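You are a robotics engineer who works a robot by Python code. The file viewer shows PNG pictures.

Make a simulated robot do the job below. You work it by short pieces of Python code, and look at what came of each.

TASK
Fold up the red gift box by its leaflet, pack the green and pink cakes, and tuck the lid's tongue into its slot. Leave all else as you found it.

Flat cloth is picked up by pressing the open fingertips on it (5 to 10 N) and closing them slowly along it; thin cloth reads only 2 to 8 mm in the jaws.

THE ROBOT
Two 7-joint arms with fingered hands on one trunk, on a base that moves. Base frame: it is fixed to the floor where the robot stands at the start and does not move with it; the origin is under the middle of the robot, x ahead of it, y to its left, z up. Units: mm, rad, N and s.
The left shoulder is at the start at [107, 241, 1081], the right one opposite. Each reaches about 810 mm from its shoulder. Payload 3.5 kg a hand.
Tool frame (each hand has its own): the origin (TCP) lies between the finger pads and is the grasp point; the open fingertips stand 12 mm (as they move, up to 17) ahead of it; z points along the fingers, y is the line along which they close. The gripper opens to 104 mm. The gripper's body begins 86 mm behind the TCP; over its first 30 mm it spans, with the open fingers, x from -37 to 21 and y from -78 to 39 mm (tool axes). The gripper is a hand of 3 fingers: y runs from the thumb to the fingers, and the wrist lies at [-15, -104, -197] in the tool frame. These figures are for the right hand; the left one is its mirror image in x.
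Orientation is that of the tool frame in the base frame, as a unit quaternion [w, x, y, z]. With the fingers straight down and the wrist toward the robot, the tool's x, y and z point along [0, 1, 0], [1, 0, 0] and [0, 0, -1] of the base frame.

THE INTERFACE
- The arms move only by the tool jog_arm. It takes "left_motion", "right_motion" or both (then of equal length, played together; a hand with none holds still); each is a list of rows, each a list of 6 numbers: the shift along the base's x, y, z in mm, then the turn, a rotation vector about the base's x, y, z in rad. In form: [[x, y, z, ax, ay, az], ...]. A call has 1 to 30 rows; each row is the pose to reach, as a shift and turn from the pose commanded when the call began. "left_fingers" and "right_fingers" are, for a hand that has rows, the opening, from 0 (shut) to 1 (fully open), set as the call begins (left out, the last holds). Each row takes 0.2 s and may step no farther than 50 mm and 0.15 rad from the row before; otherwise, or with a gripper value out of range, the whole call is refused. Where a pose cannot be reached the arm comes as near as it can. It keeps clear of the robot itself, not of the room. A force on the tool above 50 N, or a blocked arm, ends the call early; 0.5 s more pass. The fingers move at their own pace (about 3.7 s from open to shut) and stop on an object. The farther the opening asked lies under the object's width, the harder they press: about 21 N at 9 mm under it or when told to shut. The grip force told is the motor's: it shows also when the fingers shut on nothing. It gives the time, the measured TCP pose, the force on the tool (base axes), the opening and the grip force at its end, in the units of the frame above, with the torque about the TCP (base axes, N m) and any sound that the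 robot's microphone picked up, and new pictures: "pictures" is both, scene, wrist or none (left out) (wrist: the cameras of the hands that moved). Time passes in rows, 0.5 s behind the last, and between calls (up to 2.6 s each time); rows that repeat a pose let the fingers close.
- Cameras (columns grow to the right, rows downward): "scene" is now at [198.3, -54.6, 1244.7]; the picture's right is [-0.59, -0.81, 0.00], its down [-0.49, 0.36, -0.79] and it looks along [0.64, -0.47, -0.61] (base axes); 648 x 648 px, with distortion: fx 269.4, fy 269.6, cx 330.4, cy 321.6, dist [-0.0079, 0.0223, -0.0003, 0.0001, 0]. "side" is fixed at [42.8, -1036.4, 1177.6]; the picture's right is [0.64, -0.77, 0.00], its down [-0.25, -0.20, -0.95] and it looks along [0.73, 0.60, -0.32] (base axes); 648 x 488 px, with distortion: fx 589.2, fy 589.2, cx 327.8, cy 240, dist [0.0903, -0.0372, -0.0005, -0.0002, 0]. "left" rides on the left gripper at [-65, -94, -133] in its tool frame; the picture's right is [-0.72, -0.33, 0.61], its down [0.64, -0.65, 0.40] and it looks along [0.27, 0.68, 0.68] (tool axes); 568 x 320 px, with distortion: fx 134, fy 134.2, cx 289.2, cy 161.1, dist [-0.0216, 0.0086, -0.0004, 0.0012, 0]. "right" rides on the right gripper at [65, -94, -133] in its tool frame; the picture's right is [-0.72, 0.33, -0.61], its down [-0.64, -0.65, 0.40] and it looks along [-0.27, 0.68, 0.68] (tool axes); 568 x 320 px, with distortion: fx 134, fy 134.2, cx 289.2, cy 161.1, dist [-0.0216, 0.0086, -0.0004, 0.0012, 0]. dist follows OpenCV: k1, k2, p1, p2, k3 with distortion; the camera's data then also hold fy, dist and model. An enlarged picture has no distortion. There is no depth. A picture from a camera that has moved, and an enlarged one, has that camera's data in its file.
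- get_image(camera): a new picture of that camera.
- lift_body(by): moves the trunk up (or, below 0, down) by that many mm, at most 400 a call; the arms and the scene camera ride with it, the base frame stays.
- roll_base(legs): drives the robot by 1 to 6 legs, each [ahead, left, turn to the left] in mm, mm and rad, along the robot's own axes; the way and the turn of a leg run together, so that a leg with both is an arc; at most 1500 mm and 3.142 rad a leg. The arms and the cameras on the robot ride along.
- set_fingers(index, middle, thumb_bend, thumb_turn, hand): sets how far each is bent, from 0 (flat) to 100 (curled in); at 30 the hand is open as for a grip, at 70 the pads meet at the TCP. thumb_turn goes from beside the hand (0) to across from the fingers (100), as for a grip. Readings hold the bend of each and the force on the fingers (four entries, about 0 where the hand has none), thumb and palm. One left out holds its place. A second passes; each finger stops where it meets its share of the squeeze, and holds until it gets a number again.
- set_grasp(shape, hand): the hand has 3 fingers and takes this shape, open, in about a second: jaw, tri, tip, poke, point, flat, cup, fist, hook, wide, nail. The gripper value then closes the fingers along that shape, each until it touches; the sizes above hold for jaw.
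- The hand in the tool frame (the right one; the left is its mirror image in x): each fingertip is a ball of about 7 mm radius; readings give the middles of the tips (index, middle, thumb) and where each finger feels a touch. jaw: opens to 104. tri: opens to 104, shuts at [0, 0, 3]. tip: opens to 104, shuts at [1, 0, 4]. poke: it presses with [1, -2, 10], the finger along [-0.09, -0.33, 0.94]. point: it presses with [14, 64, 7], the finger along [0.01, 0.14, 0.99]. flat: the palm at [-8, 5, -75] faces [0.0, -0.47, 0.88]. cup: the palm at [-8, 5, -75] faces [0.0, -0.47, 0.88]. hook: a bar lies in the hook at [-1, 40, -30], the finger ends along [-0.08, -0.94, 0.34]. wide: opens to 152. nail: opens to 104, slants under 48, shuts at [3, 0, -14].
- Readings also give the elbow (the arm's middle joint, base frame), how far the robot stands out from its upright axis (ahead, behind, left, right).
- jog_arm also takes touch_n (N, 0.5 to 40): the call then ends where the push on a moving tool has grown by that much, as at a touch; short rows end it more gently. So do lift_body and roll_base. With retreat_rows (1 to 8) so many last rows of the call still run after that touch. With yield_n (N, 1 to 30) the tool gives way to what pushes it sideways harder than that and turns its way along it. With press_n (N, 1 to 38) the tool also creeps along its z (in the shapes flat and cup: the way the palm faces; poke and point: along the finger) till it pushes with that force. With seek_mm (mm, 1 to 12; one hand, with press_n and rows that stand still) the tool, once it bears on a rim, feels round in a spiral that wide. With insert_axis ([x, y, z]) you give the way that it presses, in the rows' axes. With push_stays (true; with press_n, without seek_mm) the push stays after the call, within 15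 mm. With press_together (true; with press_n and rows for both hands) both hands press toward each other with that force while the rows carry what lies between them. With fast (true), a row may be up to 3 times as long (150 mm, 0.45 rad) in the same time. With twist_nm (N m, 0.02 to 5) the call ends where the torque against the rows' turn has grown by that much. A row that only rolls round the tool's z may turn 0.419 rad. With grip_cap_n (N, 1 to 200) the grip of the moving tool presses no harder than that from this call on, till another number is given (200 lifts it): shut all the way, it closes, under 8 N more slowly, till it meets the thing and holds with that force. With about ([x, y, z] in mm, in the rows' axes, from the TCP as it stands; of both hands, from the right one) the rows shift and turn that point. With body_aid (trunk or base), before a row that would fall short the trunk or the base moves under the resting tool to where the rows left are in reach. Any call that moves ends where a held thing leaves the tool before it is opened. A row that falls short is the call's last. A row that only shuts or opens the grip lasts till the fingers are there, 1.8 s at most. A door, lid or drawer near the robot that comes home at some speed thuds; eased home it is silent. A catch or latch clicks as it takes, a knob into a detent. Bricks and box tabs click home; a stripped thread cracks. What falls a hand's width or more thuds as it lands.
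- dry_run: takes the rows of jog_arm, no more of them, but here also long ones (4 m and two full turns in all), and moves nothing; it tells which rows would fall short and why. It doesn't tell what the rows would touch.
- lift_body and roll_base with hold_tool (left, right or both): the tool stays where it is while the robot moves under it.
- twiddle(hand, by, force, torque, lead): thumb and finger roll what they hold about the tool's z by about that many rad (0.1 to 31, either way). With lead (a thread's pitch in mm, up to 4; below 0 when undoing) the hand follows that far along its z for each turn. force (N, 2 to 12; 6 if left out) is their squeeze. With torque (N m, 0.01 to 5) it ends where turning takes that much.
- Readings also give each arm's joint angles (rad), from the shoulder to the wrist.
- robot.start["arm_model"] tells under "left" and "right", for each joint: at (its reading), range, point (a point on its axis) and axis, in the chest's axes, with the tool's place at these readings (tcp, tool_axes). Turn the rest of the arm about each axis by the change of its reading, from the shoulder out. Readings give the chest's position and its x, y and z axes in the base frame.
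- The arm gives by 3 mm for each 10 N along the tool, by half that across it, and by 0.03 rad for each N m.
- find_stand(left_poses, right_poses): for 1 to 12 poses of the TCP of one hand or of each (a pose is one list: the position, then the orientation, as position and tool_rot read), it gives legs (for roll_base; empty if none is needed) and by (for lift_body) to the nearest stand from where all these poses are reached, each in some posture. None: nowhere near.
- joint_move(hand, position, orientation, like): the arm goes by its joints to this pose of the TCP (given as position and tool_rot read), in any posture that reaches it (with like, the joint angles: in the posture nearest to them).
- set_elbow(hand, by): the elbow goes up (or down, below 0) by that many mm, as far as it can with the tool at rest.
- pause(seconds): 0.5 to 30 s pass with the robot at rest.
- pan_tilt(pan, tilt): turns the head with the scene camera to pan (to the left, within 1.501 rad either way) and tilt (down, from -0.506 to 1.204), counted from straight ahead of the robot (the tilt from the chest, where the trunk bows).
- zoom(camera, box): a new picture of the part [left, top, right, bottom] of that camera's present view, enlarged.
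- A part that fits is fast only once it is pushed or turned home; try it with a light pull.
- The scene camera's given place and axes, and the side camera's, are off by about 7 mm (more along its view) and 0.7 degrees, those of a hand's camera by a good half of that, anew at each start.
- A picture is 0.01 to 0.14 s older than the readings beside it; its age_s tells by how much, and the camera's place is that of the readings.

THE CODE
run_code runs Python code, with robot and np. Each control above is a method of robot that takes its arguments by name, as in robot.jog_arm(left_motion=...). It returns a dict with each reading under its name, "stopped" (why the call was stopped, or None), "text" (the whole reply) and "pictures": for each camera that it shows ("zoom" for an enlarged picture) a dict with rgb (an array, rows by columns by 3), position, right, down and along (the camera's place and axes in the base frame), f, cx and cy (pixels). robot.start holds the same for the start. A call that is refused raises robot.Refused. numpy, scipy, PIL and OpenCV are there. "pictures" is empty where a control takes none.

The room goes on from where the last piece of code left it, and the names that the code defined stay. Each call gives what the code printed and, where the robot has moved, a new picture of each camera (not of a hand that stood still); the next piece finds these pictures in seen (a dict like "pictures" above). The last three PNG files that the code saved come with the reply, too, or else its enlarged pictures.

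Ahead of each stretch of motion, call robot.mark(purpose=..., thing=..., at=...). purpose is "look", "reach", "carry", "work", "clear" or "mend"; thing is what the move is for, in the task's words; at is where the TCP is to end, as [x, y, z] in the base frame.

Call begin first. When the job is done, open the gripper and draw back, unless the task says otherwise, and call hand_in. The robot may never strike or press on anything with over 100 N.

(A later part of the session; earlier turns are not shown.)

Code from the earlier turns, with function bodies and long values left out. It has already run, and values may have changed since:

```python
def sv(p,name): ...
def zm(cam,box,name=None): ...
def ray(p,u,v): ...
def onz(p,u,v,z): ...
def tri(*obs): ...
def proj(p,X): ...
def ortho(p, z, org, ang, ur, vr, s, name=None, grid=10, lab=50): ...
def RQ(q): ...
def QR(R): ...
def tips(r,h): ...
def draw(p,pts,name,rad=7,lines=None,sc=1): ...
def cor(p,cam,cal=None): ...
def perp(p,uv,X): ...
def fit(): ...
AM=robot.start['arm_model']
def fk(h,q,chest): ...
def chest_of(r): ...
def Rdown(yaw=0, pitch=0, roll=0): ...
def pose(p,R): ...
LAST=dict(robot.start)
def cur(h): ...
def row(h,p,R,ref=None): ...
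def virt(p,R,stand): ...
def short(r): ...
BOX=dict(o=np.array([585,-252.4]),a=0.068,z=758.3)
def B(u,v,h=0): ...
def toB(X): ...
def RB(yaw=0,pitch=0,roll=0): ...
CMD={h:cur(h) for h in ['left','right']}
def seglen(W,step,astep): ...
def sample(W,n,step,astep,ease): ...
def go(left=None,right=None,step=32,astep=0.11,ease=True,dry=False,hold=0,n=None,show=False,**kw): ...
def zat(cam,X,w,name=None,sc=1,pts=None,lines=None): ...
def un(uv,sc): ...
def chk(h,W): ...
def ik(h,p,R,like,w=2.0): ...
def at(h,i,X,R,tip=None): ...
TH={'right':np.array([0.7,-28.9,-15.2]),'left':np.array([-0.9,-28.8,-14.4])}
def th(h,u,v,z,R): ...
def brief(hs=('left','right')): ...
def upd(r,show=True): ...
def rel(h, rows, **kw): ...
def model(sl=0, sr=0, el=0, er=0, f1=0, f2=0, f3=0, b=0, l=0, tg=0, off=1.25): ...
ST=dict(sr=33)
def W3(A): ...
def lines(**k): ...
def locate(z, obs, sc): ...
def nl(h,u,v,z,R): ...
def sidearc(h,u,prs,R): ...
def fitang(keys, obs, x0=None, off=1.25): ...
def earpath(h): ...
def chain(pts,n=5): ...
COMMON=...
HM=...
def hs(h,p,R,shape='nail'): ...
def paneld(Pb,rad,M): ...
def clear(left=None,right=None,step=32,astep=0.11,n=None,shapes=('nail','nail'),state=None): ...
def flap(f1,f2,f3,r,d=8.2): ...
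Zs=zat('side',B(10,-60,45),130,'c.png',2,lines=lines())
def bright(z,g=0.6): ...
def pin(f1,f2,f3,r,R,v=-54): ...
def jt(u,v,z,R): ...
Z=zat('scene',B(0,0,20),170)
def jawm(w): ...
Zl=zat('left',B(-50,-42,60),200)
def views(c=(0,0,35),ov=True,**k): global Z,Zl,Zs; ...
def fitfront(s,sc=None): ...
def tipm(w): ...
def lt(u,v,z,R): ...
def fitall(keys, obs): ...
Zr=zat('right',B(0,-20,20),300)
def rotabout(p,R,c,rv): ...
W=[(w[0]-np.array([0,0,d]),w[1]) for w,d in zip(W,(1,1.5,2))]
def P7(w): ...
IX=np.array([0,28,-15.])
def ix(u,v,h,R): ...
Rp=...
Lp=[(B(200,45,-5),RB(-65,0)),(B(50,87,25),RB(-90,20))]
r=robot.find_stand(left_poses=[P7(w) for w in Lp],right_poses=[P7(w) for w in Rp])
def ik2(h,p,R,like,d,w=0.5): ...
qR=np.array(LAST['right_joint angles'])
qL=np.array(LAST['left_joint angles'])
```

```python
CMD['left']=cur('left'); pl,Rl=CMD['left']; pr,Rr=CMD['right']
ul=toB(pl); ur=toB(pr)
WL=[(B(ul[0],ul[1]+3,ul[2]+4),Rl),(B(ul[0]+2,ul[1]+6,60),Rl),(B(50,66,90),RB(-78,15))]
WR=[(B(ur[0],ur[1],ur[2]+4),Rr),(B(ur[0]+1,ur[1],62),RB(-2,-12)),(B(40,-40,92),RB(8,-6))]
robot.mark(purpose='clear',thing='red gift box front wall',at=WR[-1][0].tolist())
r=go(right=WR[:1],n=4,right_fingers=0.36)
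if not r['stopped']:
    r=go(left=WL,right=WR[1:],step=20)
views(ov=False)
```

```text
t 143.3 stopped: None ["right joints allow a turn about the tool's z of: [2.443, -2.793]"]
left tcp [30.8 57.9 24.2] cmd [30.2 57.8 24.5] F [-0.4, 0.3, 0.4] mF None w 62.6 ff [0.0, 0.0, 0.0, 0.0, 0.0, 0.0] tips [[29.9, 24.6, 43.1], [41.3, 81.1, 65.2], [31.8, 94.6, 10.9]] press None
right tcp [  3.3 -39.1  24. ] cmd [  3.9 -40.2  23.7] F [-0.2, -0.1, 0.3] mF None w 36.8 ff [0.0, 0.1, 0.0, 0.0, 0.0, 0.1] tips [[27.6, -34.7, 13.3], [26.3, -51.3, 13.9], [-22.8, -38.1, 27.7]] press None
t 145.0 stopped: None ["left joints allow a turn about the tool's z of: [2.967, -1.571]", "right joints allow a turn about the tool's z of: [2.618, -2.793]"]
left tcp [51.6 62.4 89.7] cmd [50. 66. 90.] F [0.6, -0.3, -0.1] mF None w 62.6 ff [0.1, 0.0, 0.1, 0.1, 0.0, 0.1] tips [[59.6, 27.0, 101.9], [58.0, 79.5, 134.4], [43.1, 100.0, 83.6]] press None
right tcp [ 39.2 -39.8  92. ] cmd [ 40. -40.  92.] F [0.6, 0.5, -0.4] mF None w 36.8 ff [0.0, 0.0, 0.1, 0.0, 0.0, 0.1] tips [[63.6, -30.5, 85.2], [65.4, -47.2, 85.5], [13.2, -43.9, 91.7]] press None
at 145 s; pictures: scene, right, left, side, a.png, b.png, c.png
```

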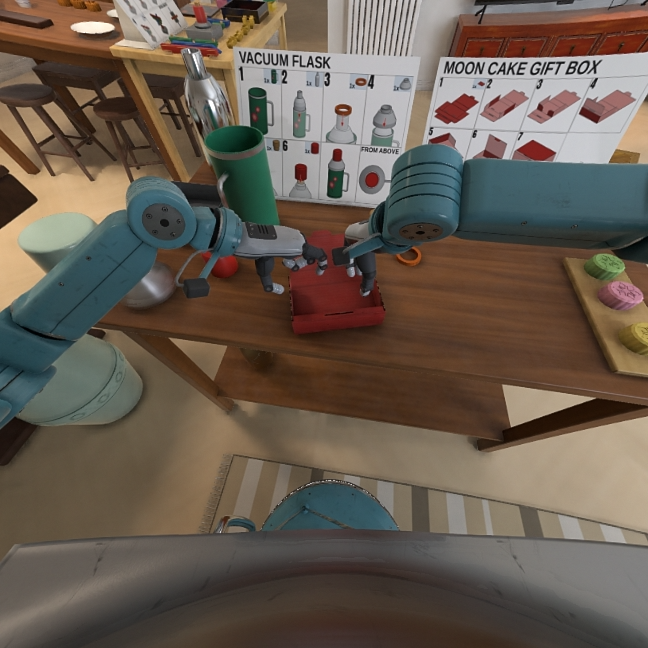

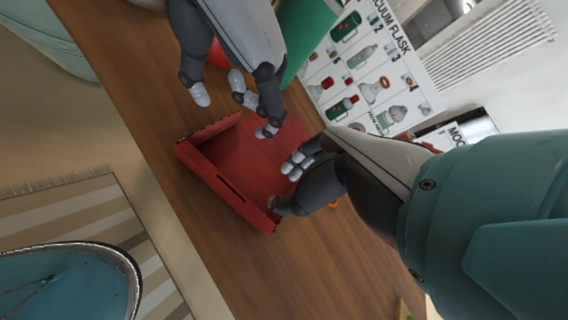

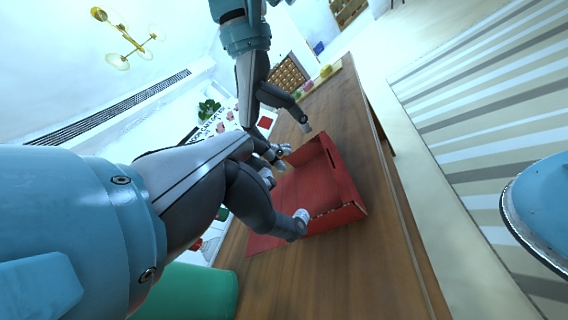

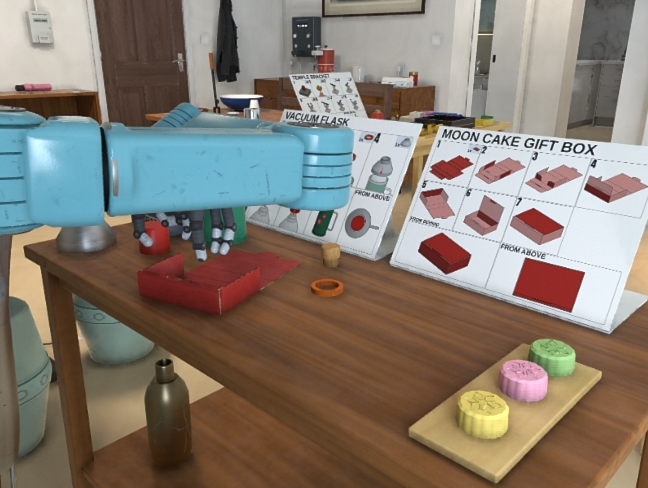

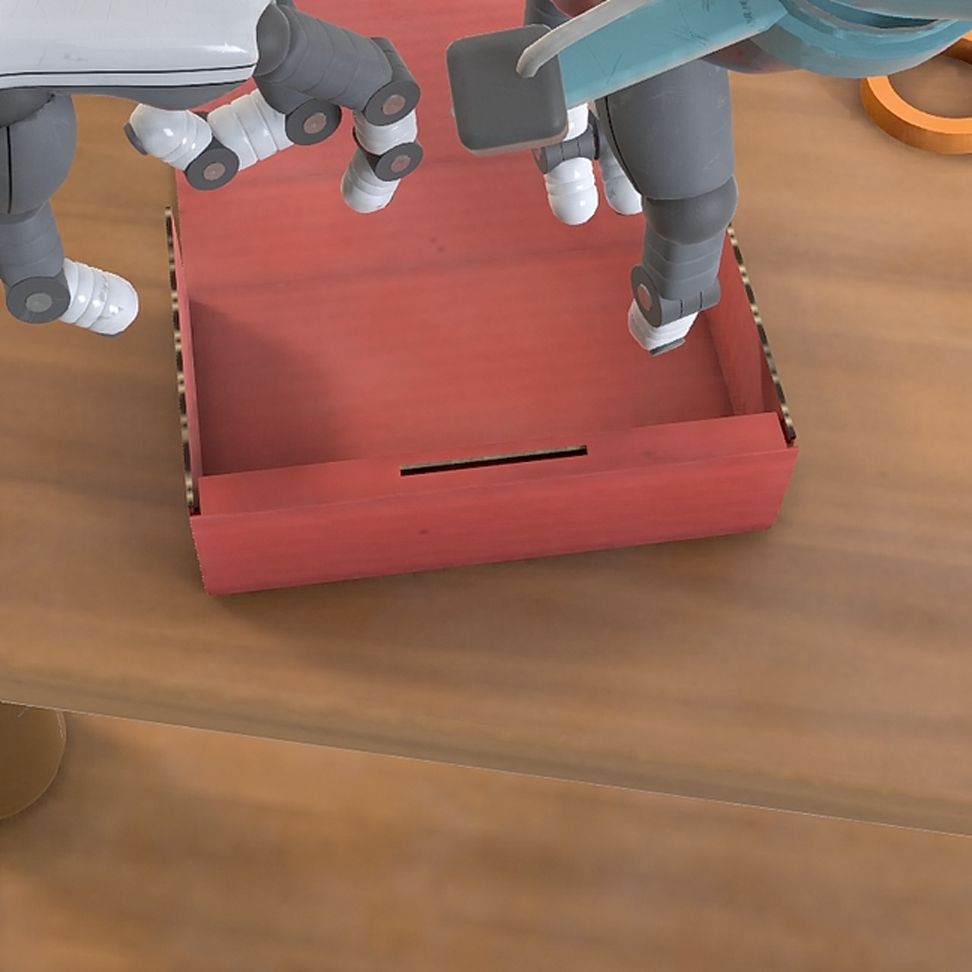

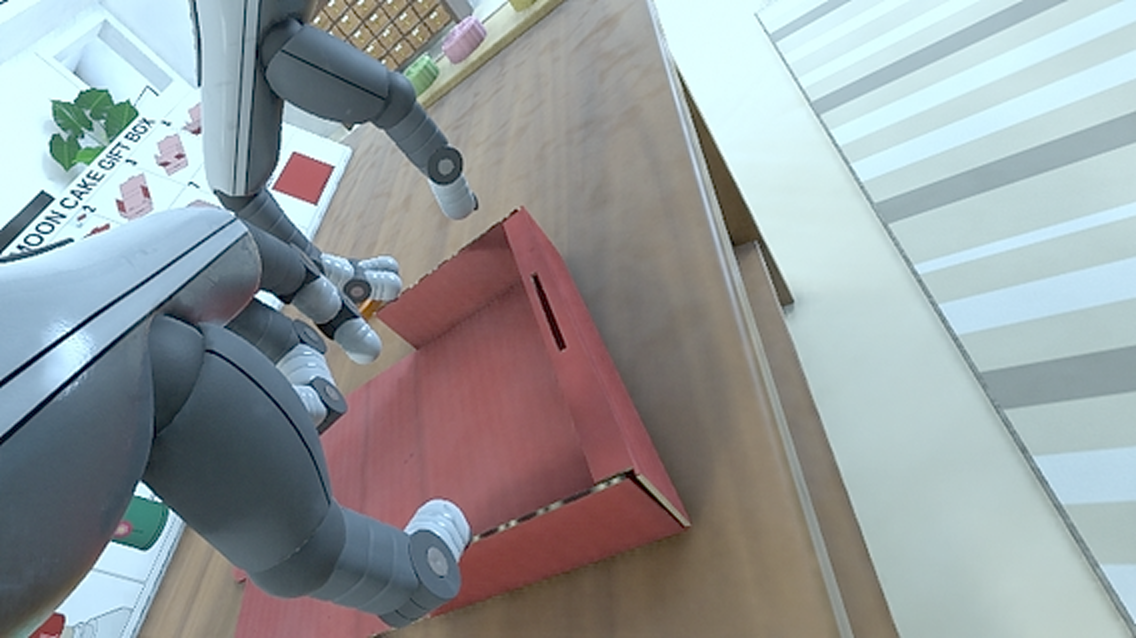

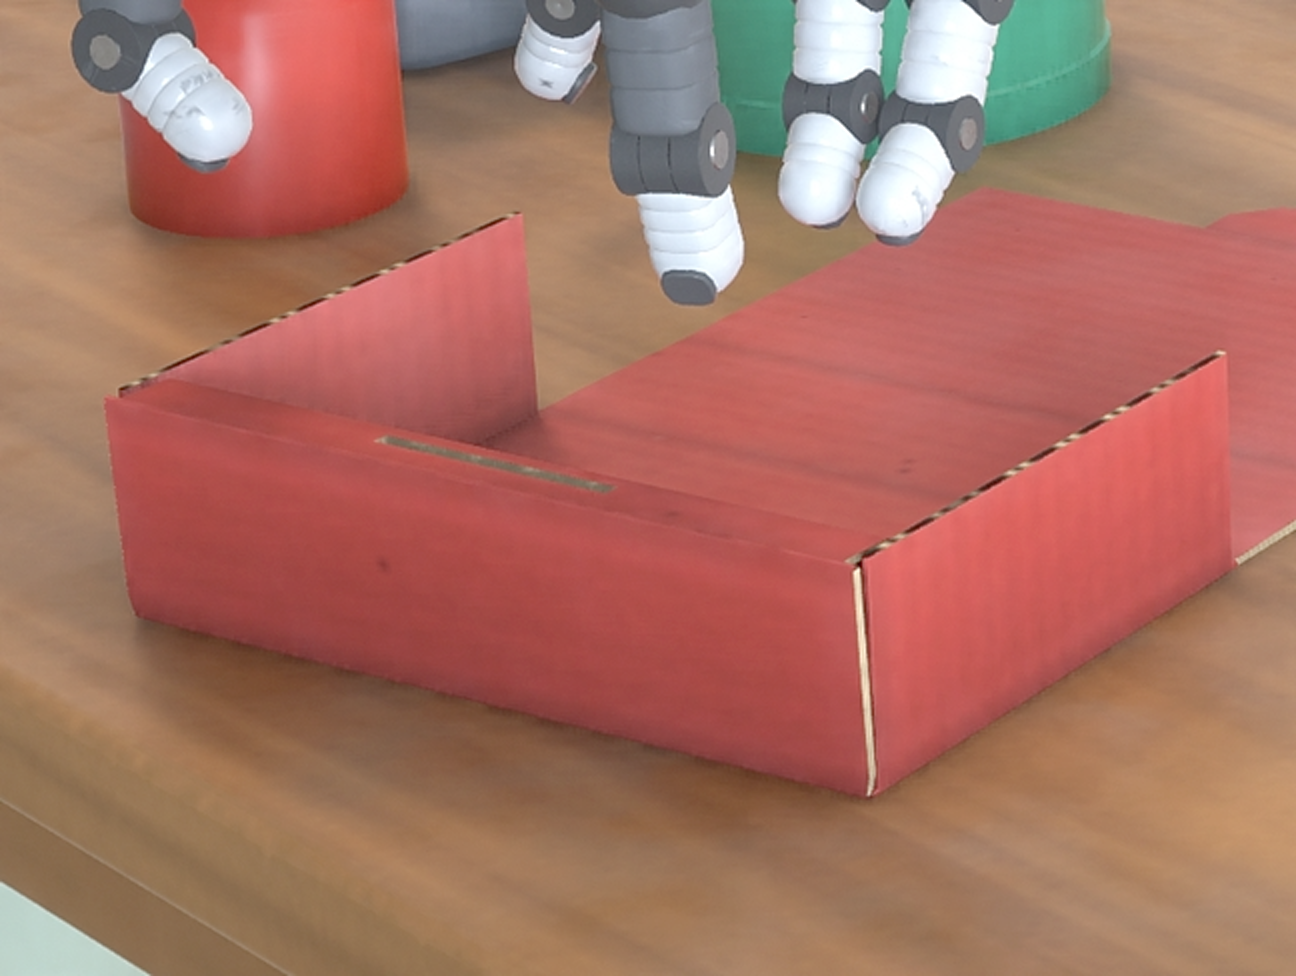

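```python
for nm,a,b,c in [('LF',(401,477),(373,441),(567,348)),('LR',(400,466),(386,434),(559,352)),('RR',(585,445),(616,487),(530,276)),('RF',(588,456),(603,494),(536,273)),('frontTL',(189,517),(105,398),(640,473)),('frontTR',(799,447),(852,569),(524,207)),('frontBL',(205,593),(131,612),(691,524))]:
    X,e=tri((Z,*un(a,1.5)),(Zs,*un(b,2)),(Zl,*un(c,2))); print(nm,toB(X).round(1),e)
ST.update(f1=89,f2=92,f3=89,sl=93,sr=91.5)
print(HM['nail'][24:].round(0).tolist())
NAIL6=tipm(62)
OB=[(np.array([878,-33,z]),55) for z in range(780,921,20)]+[(np.array([786,-18,z]),10) for z in range(800,931,15)]+[(np.array([878+55*np.cos(a),-33+55*np.sin(a),960]),4) for a in np.linspace(0,6.28,24)]+[(np.array([735,15,790]),35),(np.array([915,-340,785]),28),(np.array([805,-410,755]),35)]
def obst(h,p,R,shape):
    a,ra=hs(h,p,R,shape); return round(min((np.linalg.norm(a-c,axis=1)-ra-r).min() for c,r in OB))
for yl,cl in ((-45,(185,53)),(-55,(188,52)),(-60,(190,50))):
    PLh=(B(*cl,6),RB(yl,0))
    for yr in (15,25):
        s=''
        for w in (ix(303,-4,8,RB(yr,-6)),ix(279,-4,28,RB(yr,-6)),ix(258,-4,14,RB(yr,-6))):
            (a,ra),(b,rb)=hs('left',*PLh,NAIL6),hs('right',*w,'nail'); D=np.linalg.norm(a[:,None]-b[None],axis=2)-ra[:,None]-rb[None]; s+=' %.0f%s'%(D.min(),np.unravel_index(D.argmin(),D.shape))
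        print(yl,cl,yr,s.replace('np.int64',''),'obst',obst('left',*PLh,NAIL6))
```

```text
LF [ 2.6 26.1 46.6] [0.3, 0.6, 0.8]
LR [ 6.1 26.  46.8] [0.3, 0.6, 0.8]
RR [  6.3 -27.4  46.5] [0.2, 0.7, 0.9]
RF [  2.9 -27.4  46.2] [0.5, 0.7, 1.0]
frontTL [-3.4 86.  46.5] [0.3, 0.7, 0.4]
frontTR [ -3.4 -87.4  45.8] [0.8, 0.7, 0.2]
frontBL [-2.3 85.8  2.7] [0.5, 1.1, 1.1]
[[0.0, -30.0, -14.0, 8.0], [0.0, -36.0, -16.0, 8.0], [0.0, -41.0, -17.0, 9.0], [0.0, -46.0, -19.0, 10.0], [0.0, -52.0, -20.0, 10.0], [0.0, -52.0, -20.0, 10.0], [0.0, -52.0, -28.0, 10.0], [0.0, -52.0, -35.0, 11.0], [0.0, -52.0, -42.0, 12.0], [0.0, -52.0, -50.0, 12.0], [0.0, -52.0, -50.0, 12.0], [1.0, -50.0, -60.0, 13.0], [2.0, -47.0, -70.0, 14.0], [2.0, -44.0, -80.0, 16.0], [3.0, -42.0, -90.0, 17.0], [1.0, 27.0, -14.0, 8.0], [1.0, 31.0, -15.0, 8.0], [1.0, 35.0, -16.0, 8.0], [1.0, 39.0, -17.0, 8.0], [1.0, 43.0, -18.0, 8.0], [1.0, 43.0, -18.0, 8.0], [2.0, 46.0, -24.0, 8.0], [2.0, 48.0, -30.0, 8.0], [2.0, 51.0, -35.0, 9.0], [3.0, 54.0, -41.0, 9.0], [3.0, 54.0, -41.0, 9.0], [5.0, 48.0, -50.0, 10.0], [6.0, 41.0, -58.0, 10.0], [8.0, 34.0, -67.0, 10.0], [10.0, 28.0, -76.0, 11.0], [-9.0, -4.0, -48.0, 8.0], [-9.0, -2.0, -43.0, 8.0], [-10.0, -1.0, -39.0, 8.0], [-10.0, 0.0, -34.0, 8.0], [-10.0, 2.0, -30.0, 8.0], [-10.0, 2.0, -30.0, 8.0], [-10.0, 9.0, -30.0, 8.0], [-11.0, 16.0, -30.0, 8.0], [-12.0, 24.0, -29.0, 9.0], [-12.0, 31.0, -29.0, 9.0], [-12.0, 31.0, -29.0, 9.0], [-13.0, 31.0, -41.0, 10.0], [-14.0, 30.0, -52.0, 10.0], [-14.0, 30.0, -64.0, 10.0], [-15.0, 30.0, -76.0, 11.0]]
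-45 (185, 53) 15  4((3), (19)) 19((48), (25)) 17((0), (38)) obst 75
-45 (185, 53) 25  19((2), (19)) 28((48), (24)) 24((0), (2)) obst 75
-55 (188, 52) 15  5((3), (19)) 13((48), (25)) 15((0), (38)) obst 59
-55 (188, 52) 25  20((2), (19)) 24((48), (25)) 20((68), (1)) obst 59
-60 (190, 50) 15  4((3), (19)) 9((48), (26)) 12((52), (37)) obst 51
-60 (190, 50) 25  19((2), (19)) 20((48), (25)) 16((68), (1)) obst 51
at 145 s; pictures: none, as the robot has not moved
```

```python
BOX['o']=B(-1.2,-0.7)[:2]
RL=RB(-45,0); RR=RB(22,-6)
PLh=(B(178,54,22),RL); PRh=ix(310,2,22,RR)
robot.mark(purpose='reach',thing="lid's tongue",at=PRh[0].tolist())
r=upd(robot.roll_base(legs=[[60,0,0]]),False); print(r['stopped'],r['robot x, y, heading'])
if not r['stopped']:
    r=upd(robot.set_grasp(shape='nail',hand='right'),False)
    CMD['left']=cur('left');CMD['right']=cur('right'); brief()
    WL=[(B(150,58,78),RB(-55,5)),(B(174,55,50),RB(-46,1)),PLh]
    WR=[(B(190,-38,85),RB(20,-6)),(B(268,-16,50),RR),PRh]
    clear(WL,WR,shapes=(NAIL6,tipm(80)),step=20); go(WL,WR,dry=True,step=20)
```

```text
None [176.1, -273.7, 0.078]
left tcp [113.3  55.2  89.1] cmd [113.3  55.2  89.1] F [-0.1, -0.4, -0.3] mF None w 62.6 ff [0.0, 0.0, 0.0, 0.0, 0.0, 0.0] tips [[121.3, 19.9, 101.4], [119.6, 72.5, 133.8], [104.9, 92.9, 82.9]] press None
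right tcp [ 98.8 -47.5  92.3] cmd [ 98.8 -47.5  92.3] F [0.7, -0.2, -0.2] mF None w 92.4 ff [0.0, 0.0, 0.0, 0.0, 0.1, 0.0] tips [[156.1, -39.5, 85.1], [101.7, -56.9, 137.2], [39.8, -56.2, 96.7]] press None
 0 hands 38  | left [117.  55.  88.] [('sideL', 22), ('floor', 65)]  | right [110. -46.  91.] [('sideR', 48), ('top', 60)]
 1 hands 39  | left [121.  56.  87.] [('sideL', 21), ('floor', 65)]  | right [125. -45.  90.] [('sideR', 47), ('lid', 71)]
 2 hands 41  | left [127.  56.  85.] [('sideL', 21), ('floor', 64)]  | right [143. -43.  89.] [('sideR', 46), ('lid', 70)]
 3 hands 45  | left [133.  57.  83.] [('sideL', 20), ('floor', 63)]  | right [163. -41.  87.] [('sideR', 45), ('lid', 68)]
 4 hands 46  | left [140.  57.  81.] [('sideL', 20), ('back', 63)]  | right [186. -38.  85.] [('sideR', 50), ('lid', 66)]
 5 hands 42  | left [147.  58.  79.] [('sideL', 21), ('back', 62)]  | right [207. -33.  77.] [('lid', 58), ('sideR', 61)]
 6 hands 36  | left [155.  57.  72.] [('sideL', 19), ('back', 56)]  | right [228. -27.  68.] [('lid', 49), ('tongue', 49)]
 7 hands 30  | left [165.  56.  61.] [('sideL', 19), ('back', 45)]  | right [249. -21.  59.] [('tongue', 40), ('lid', 44)]
 8 hands 25  | left [174.  55.  50.] [('sideL', 24), ('back', 36)]  | right [267. -16.  50.] [('tongue', 35), ('lid', 42)]
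 9 hands 19  | left [176.  55.  39.] [('back', 25), ('lid', 25)]  | right [274. -13.  34.] [('lid', 26), ('tongue', 26)]
10 hands 14  | left [177.  54.  29.] [('lid', 15), ('back', 16)]  | right [279. -11.  20.] [('lid', 12), ('tongue', 23)]
11 hands 10  | left [178.  54.  22.] [('lid', 8), ('back', 8)]  | right [283.  -9.  10.] [('lid', 1), ('tongue', 25)]
12 rows every row is in reach
at 148 s; pictures: scene, right, left, side
```

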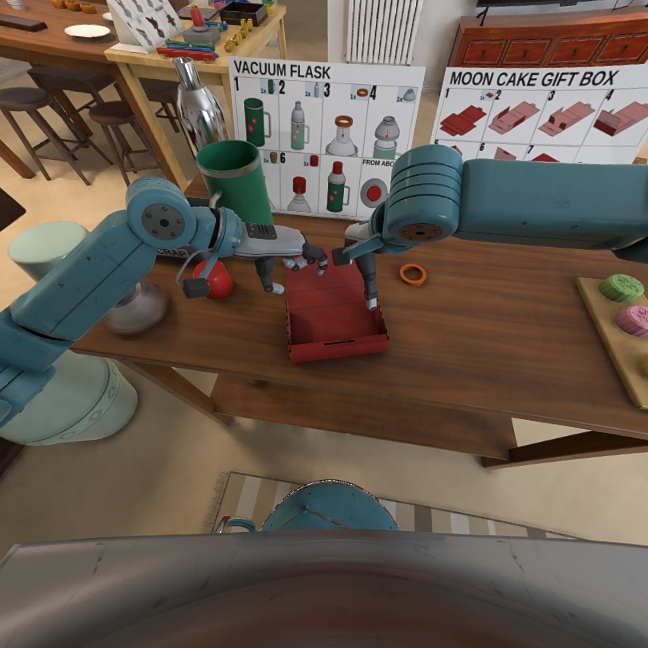

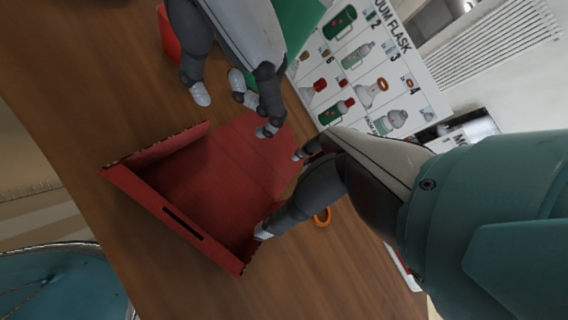

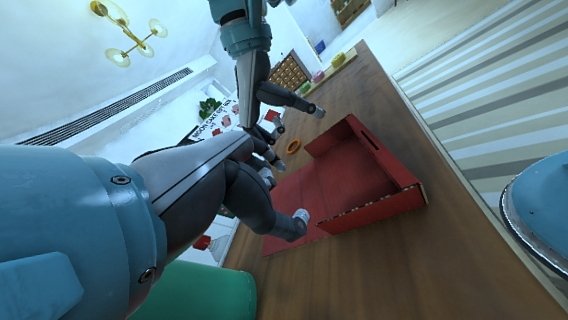

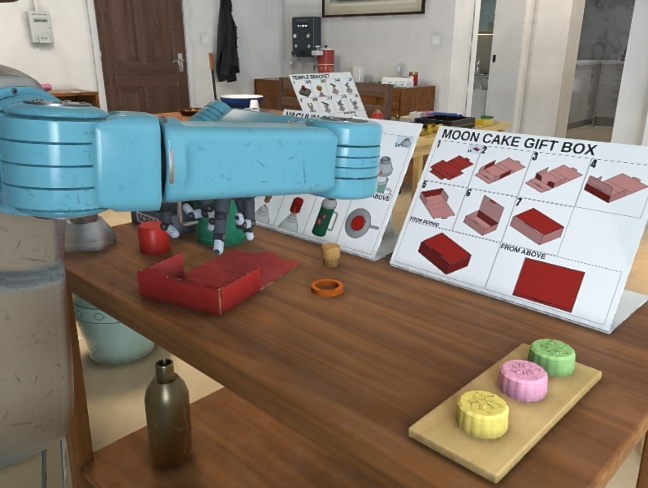

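```python
PLh=(B(178,54,13),RL); PRh=ix(310,2,27,RR); WL[-1]=PLh; WR[-1]=PRh
r=go(WL,WR,n=14,right_fingers=0.4)
if not r['stopped']:
    robot.mark(purpose='work',thing='hold the lid down',at=B(178,54,6).tolist())
    r=rel('left',[[0,0,-3],[0,0,-6],[0,0,-8],[0,0,-9],[0,0,-9],[0,0,-9]],press_n=16,push_stays=True)
def tv(c=(280,0,12),ov=False):
    global Zs,Zr,Zl
    L=[W3(a) for a in model(**ST,off=1.25).values()] if ov else None
    Zs=zat('side',B(*c),80); draw(bright(Zs,.7),None,'a.png',sc=1.5,lines=L)
    Zr=zat('right',B(*c),130); draw(bright(Zr),None,'b.png',sc=2,lines=L)
    Zl=zat('left',B(*c),130); draw(bright(Zl),None,'c.png',sc=2,lines=L)
tv(ov=True); print(LAST['right_fingertips'])
```

```text
t 153.2 stopped: None ["left joints allow a turn about the tool's z of: [1.745, -1.396]", "right joints allow a turn about the tool's z of: [0.698, -0.175]"]
left tcp [177.8  53.1  13. ] cmd [178.  54.  13.] F [-0.4, -0.1, -0.7] mF None w 62.6 ff [0.0, 0.0, 0.0, 0.0, 0.0, 0.0] tips [[205.3, 26.5, 15.8], [181.8, 62.6, 60.2], [149.9, 80.2, 16.7]] press None
right tcp [283.7 -10.4  15.6] cmd [282.7  -9.   15. ] F [0.1, -0.3, 0.0] mF None w 42.1 ff [0.0, 0.0, 0.0, 0.1, 0.1, 0.1] tips [[310.8, 0.9, 26.9], [287.7, -17.5, 62.6], [257.7, -19.3, 33.5]] press None
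t 154.5 stopped None []
left tcp [179.1  53.    7.1] cmd [179.1  53.    7.1] F [-1.5, 1.6, 16.3] mF [-2.36, 1.2, 17.56] w 62.1 ff [4.8, 0.0, 0.1, 0.0, 11.7, 0.0] tips [[206.4, 26.4, 9.7], [183.1, 62.2, 54.3], [151.1, 80.1, 11.0]] press 16
   touch [[-2.8, 38.9, 5.1], None, [4.4, -39.1, 4.9]] [[204.6, 23.6, 2.0], None, [154.5, 83.8, 2.2]]
right tcp [282.  -10.3  15.9] cmd [282.7  -9.   15. ] F [0.2, 0.2, -0.3] mF [-0.01, 0.12, -0.24] w 42.1 ff [0.0, 0.1, 0.0, 0.0, 0.1, 0.0] tips [[309.1, 1.0, 27.3], [285.8, -17.4, 62.9], [255.9, -19.2, 33.7]] press None
[[0.4, 28.1, -14.3], [-8.2, -3.7, -46.8], [1.3, -29.1, -15.0]]
at 155 s; pictures: scene, right, left, side, a.png, b.png, c.png
```

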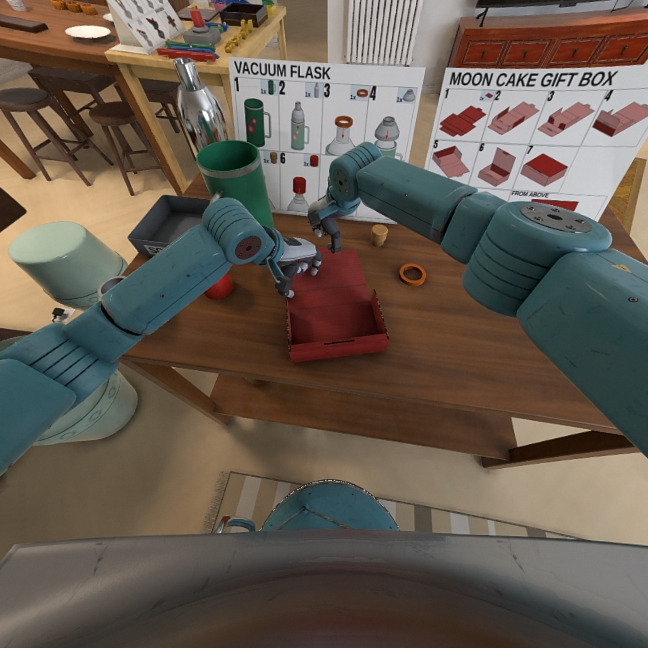

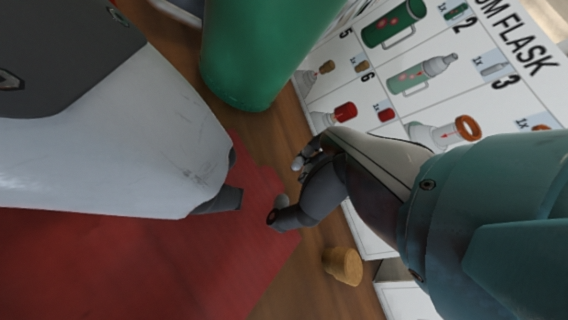

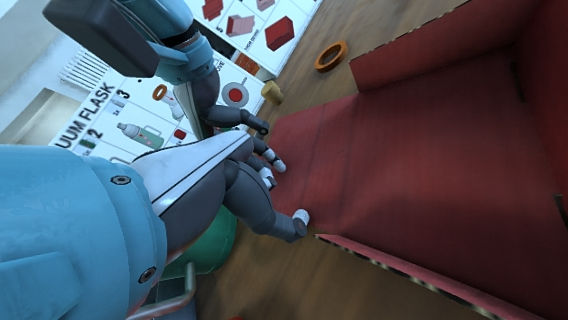

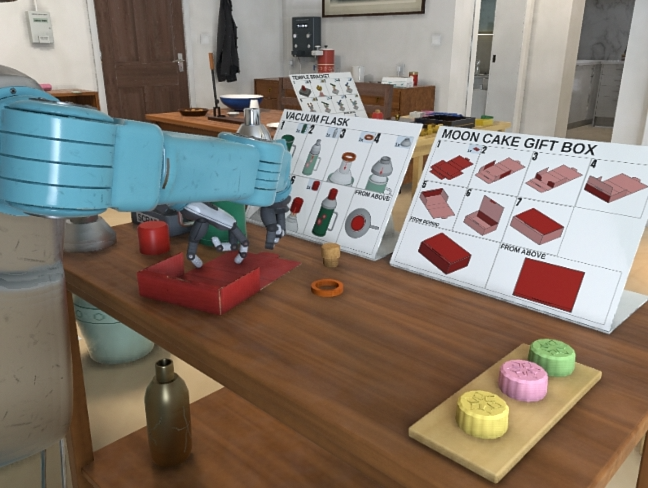

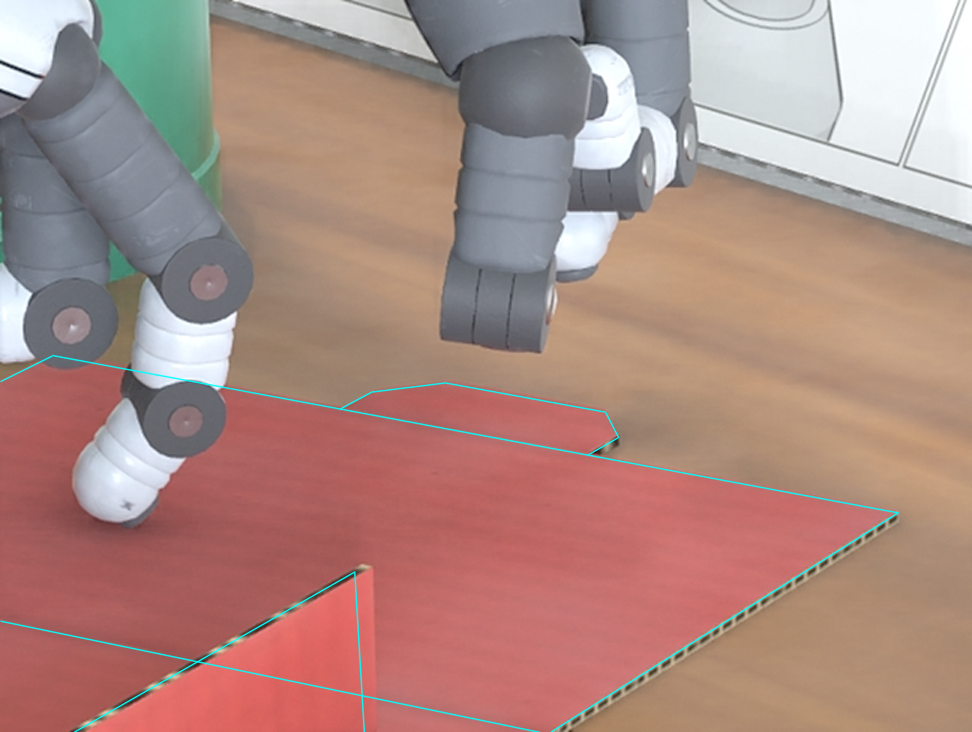

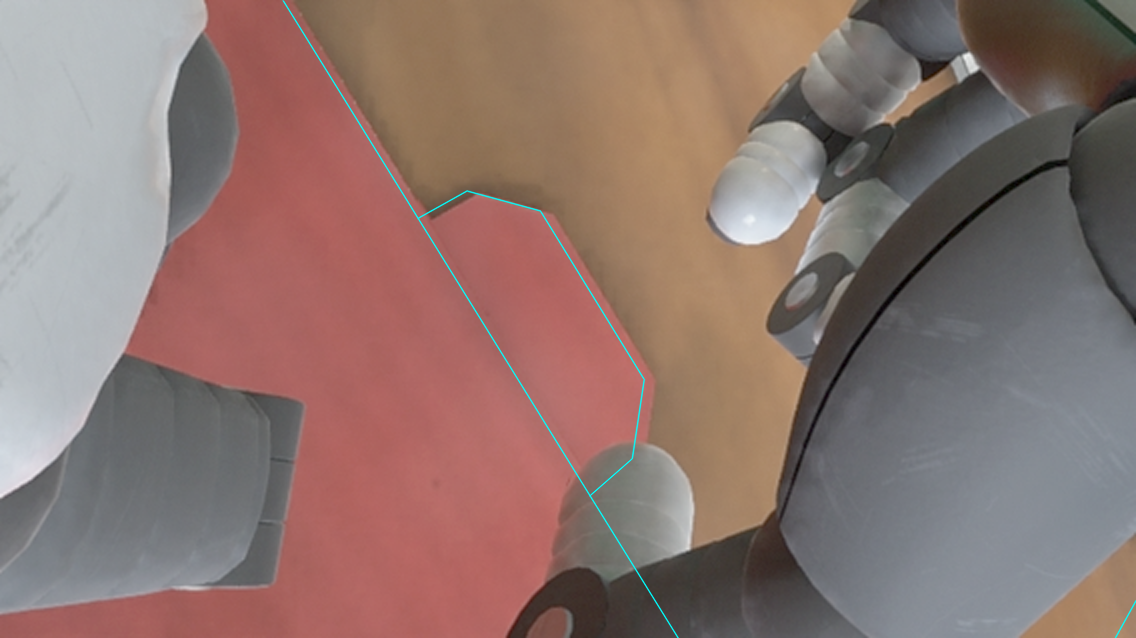

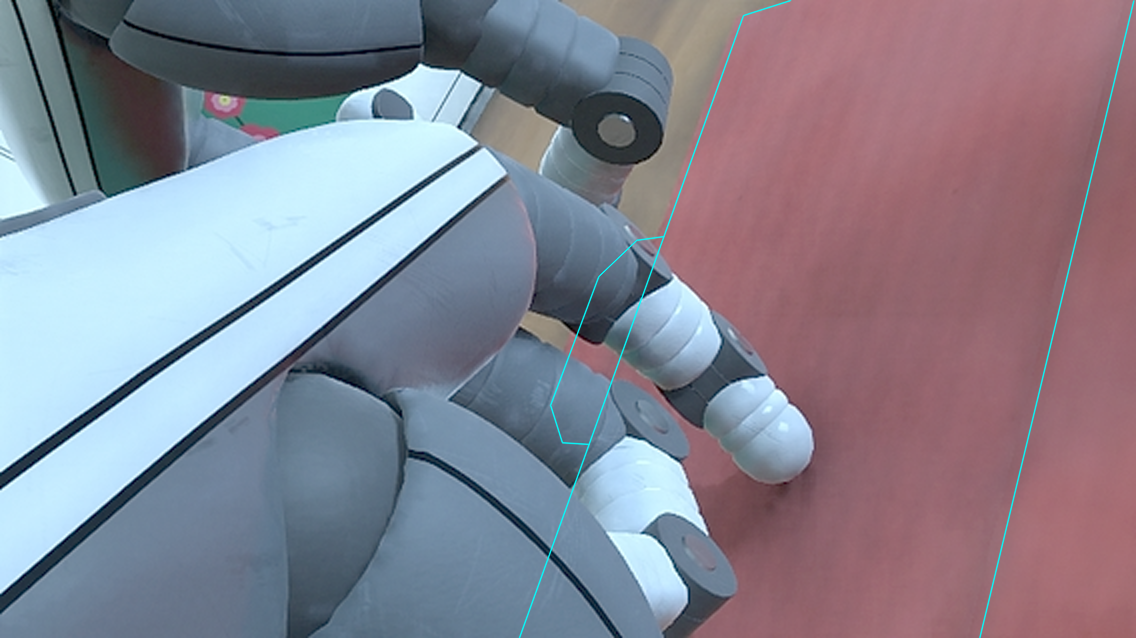

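```python
IX=np.array([0.4,28.1,-14.3])
robot.mark(purpose='reach',thing="lid's tongue",at=ix(297,2,7,RR)[0].tolist())
r=go(right=[ix(307,2,13,RR),ix(306,2,4,RR)],step=3,ease=False,touch_n=2.5)
t=toB(tips(LAST,'right'))[0]; print(t)
tv()
```

```text
t 156.9 stopped: stopped in row 8 (right hand): the force on the tool changed by as much as was asked; the commanded pose now lies on the row's line, as far along as the tool got ["right joints allow a turn about the tool's z of: [0.698, -0.175]", "stopped in row 8 (right hand): the force on the tool changed by as much as was asked; the commanded pose now lies on the row's line, as far along as the tool got"]
left tcp [179.   53.1   8.9] cmd [179.1  53.    7.1] F [-1.4, 0.6, 16.6] mF None w 62.8 ff [5.1, 0.0, 0.0, 0.0, 11.4, 0.1] tips [[206.3, 26.4, 11.6], [182.9, 62.3, 56.1], [151.1, 80.2, 12.7]] press 16
   touch [[-3.3, 39.1, 6.0], None, [3.6, -40.2, 6.0]] [[204.3, 23.1, 3.0], None, [153.1, 84.1, 2.8]]
right tcp [279.6  -9.8  -4. ] cmd [279.6  -9.8  -4. ] F [0.1, 0.0, 2.9] mF None w 42.1 ff [1.8, 0.1, 0.1, 0.1, 0.0, 0.0] tips [[306.7, 1.5, 7.5], [283.4, -16.9, 43.0], [253.6, -18.7, 13.8]] press None
   touch [[5.1, 23.8, -7.1], None, None] [[300.3, 4.0, 0.7], None, None]
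[306.7   1.5   7.5]
at 157 s; pictures: scene, right, side, a.png, b.png, c.png
```

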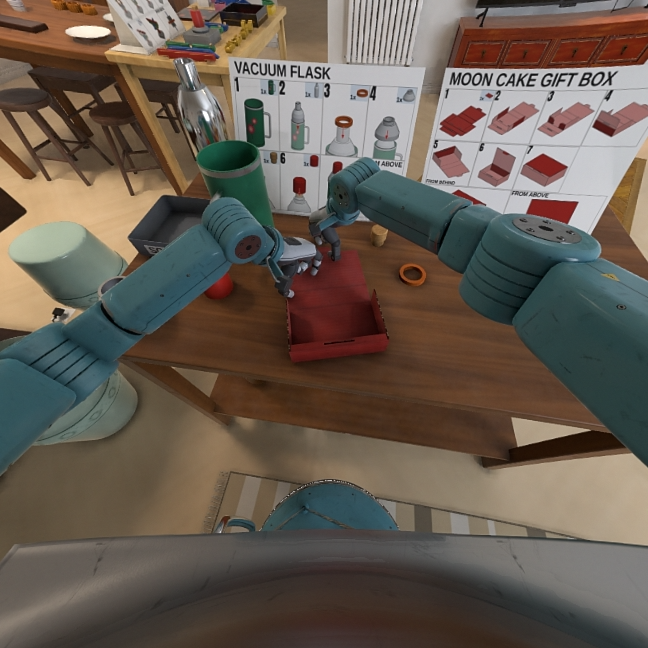

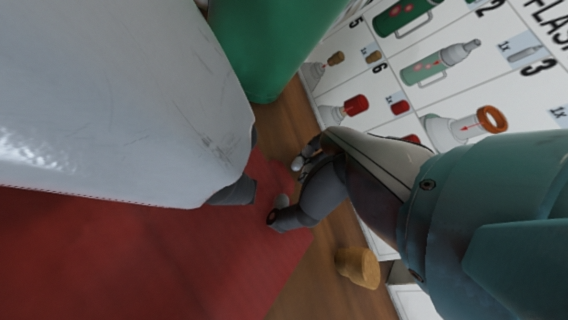

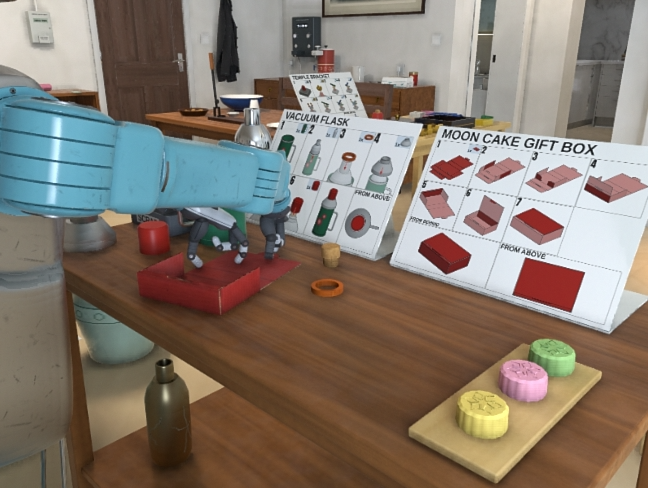

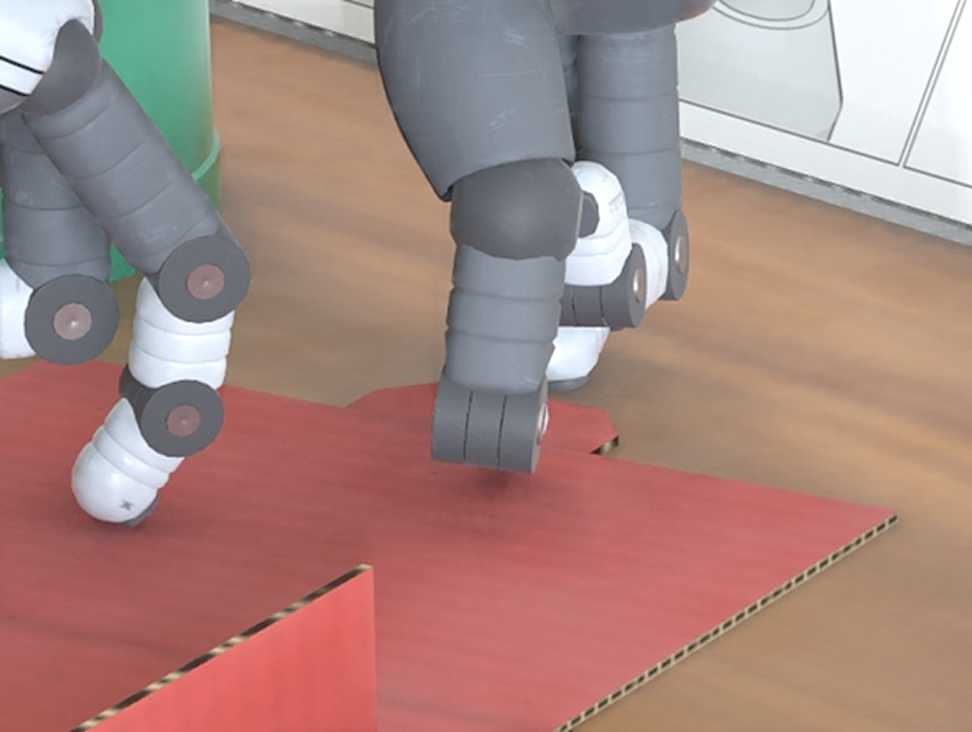

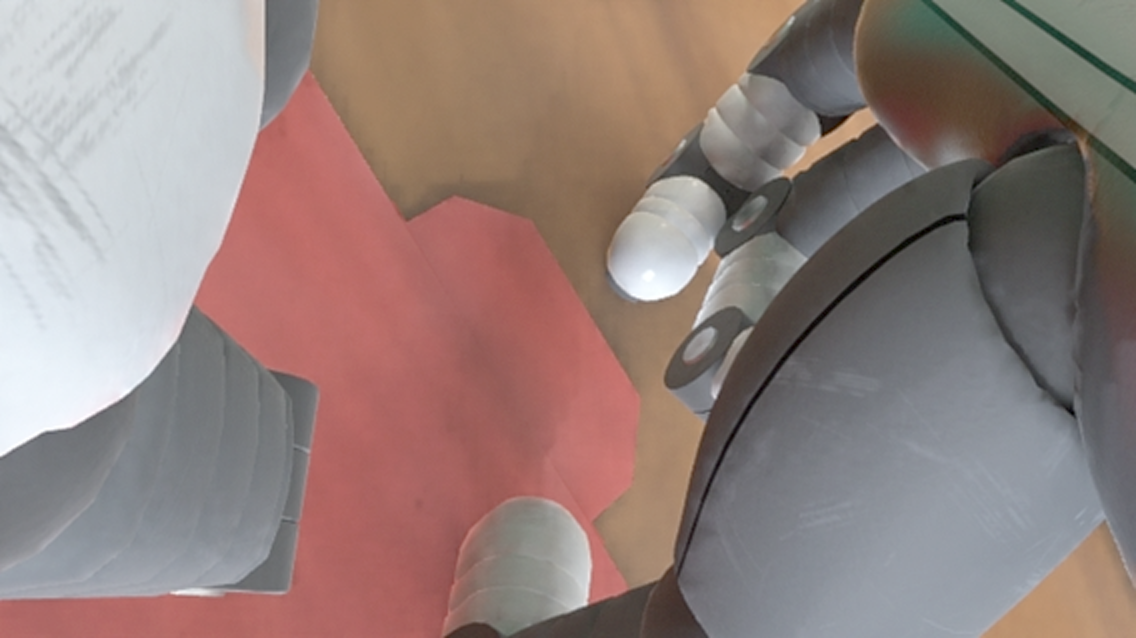

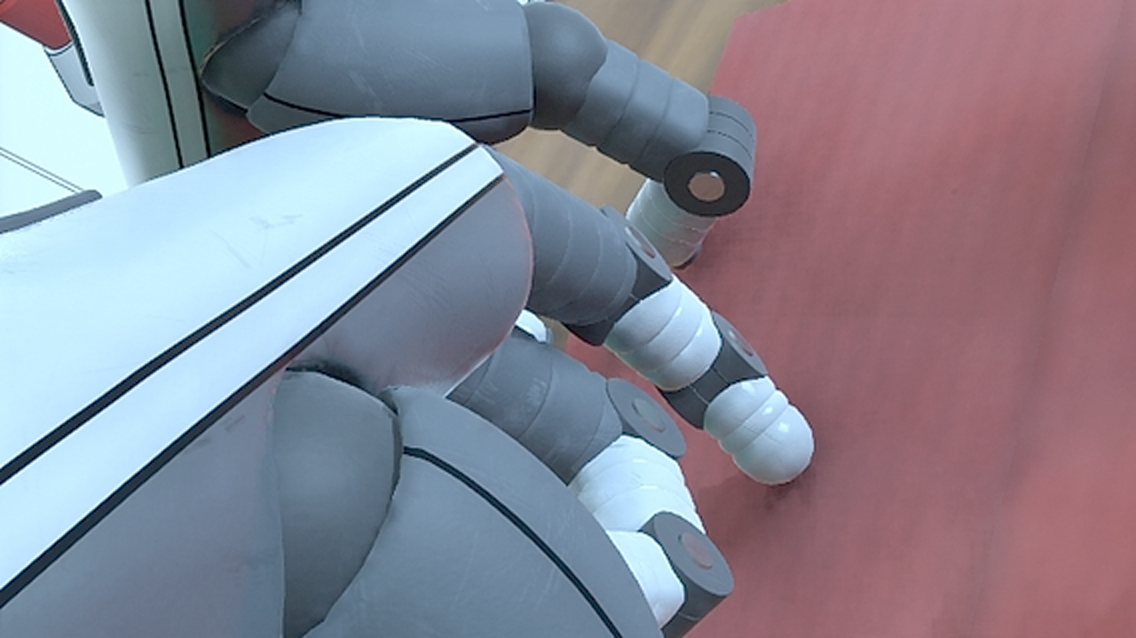

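```python
robot.mark(purpose='work',thing="fold the lid's tongue",at=ix(258,2,14,RR)[0].tolist())
r=rel('right',[[-3,0,-1],[-6,0,-1],[-8.5,0,-1],[-10.5,0,-1],[-12,0,-1],[-12.5,0,-1]],press_n=2.5)
tv()
```

```text
t 158.5 stopped None []
left tcp [178.7  53.4   8.4] cmd [179.1  53.    7.1] F [-2.0, 1.1, 16.2] mF None w 62.2 ff [2.5, 0.0, 0.0, 0.1, 13.8, 0.0] tips [[206.2, 26.8, 11.0], [182.9, 62.8, 55.6], [150.8, 80.5, 12.3]] press 16
   touch [[-2.4, 37.8, 4.9], None, [2.8, -39.1, 5.3]] [[203.8, 25.1, 3.5], None, [153.0, 83.0, 3.1]]
right tcp [267.5 -10.9  -2. ] cmd [267.5 -10.9  -2. ] F [3.7, 0.9, 2.3] mF None w 46.4 ff [6.7, 0.0, 0.1, 0.0, 0.1, 0.0] tips [[297.0, 1.1, 8.3], [271.1, -18.0, 45.0], [241.4, -19.8, 15.7]] press None
   touch [[3.6, 26.9, -5.2], None, None] [[291.5, 2.6, 0.6], None, None]
at 159 s; pictures: scene, right, side, a.png, b.png, c.png
```

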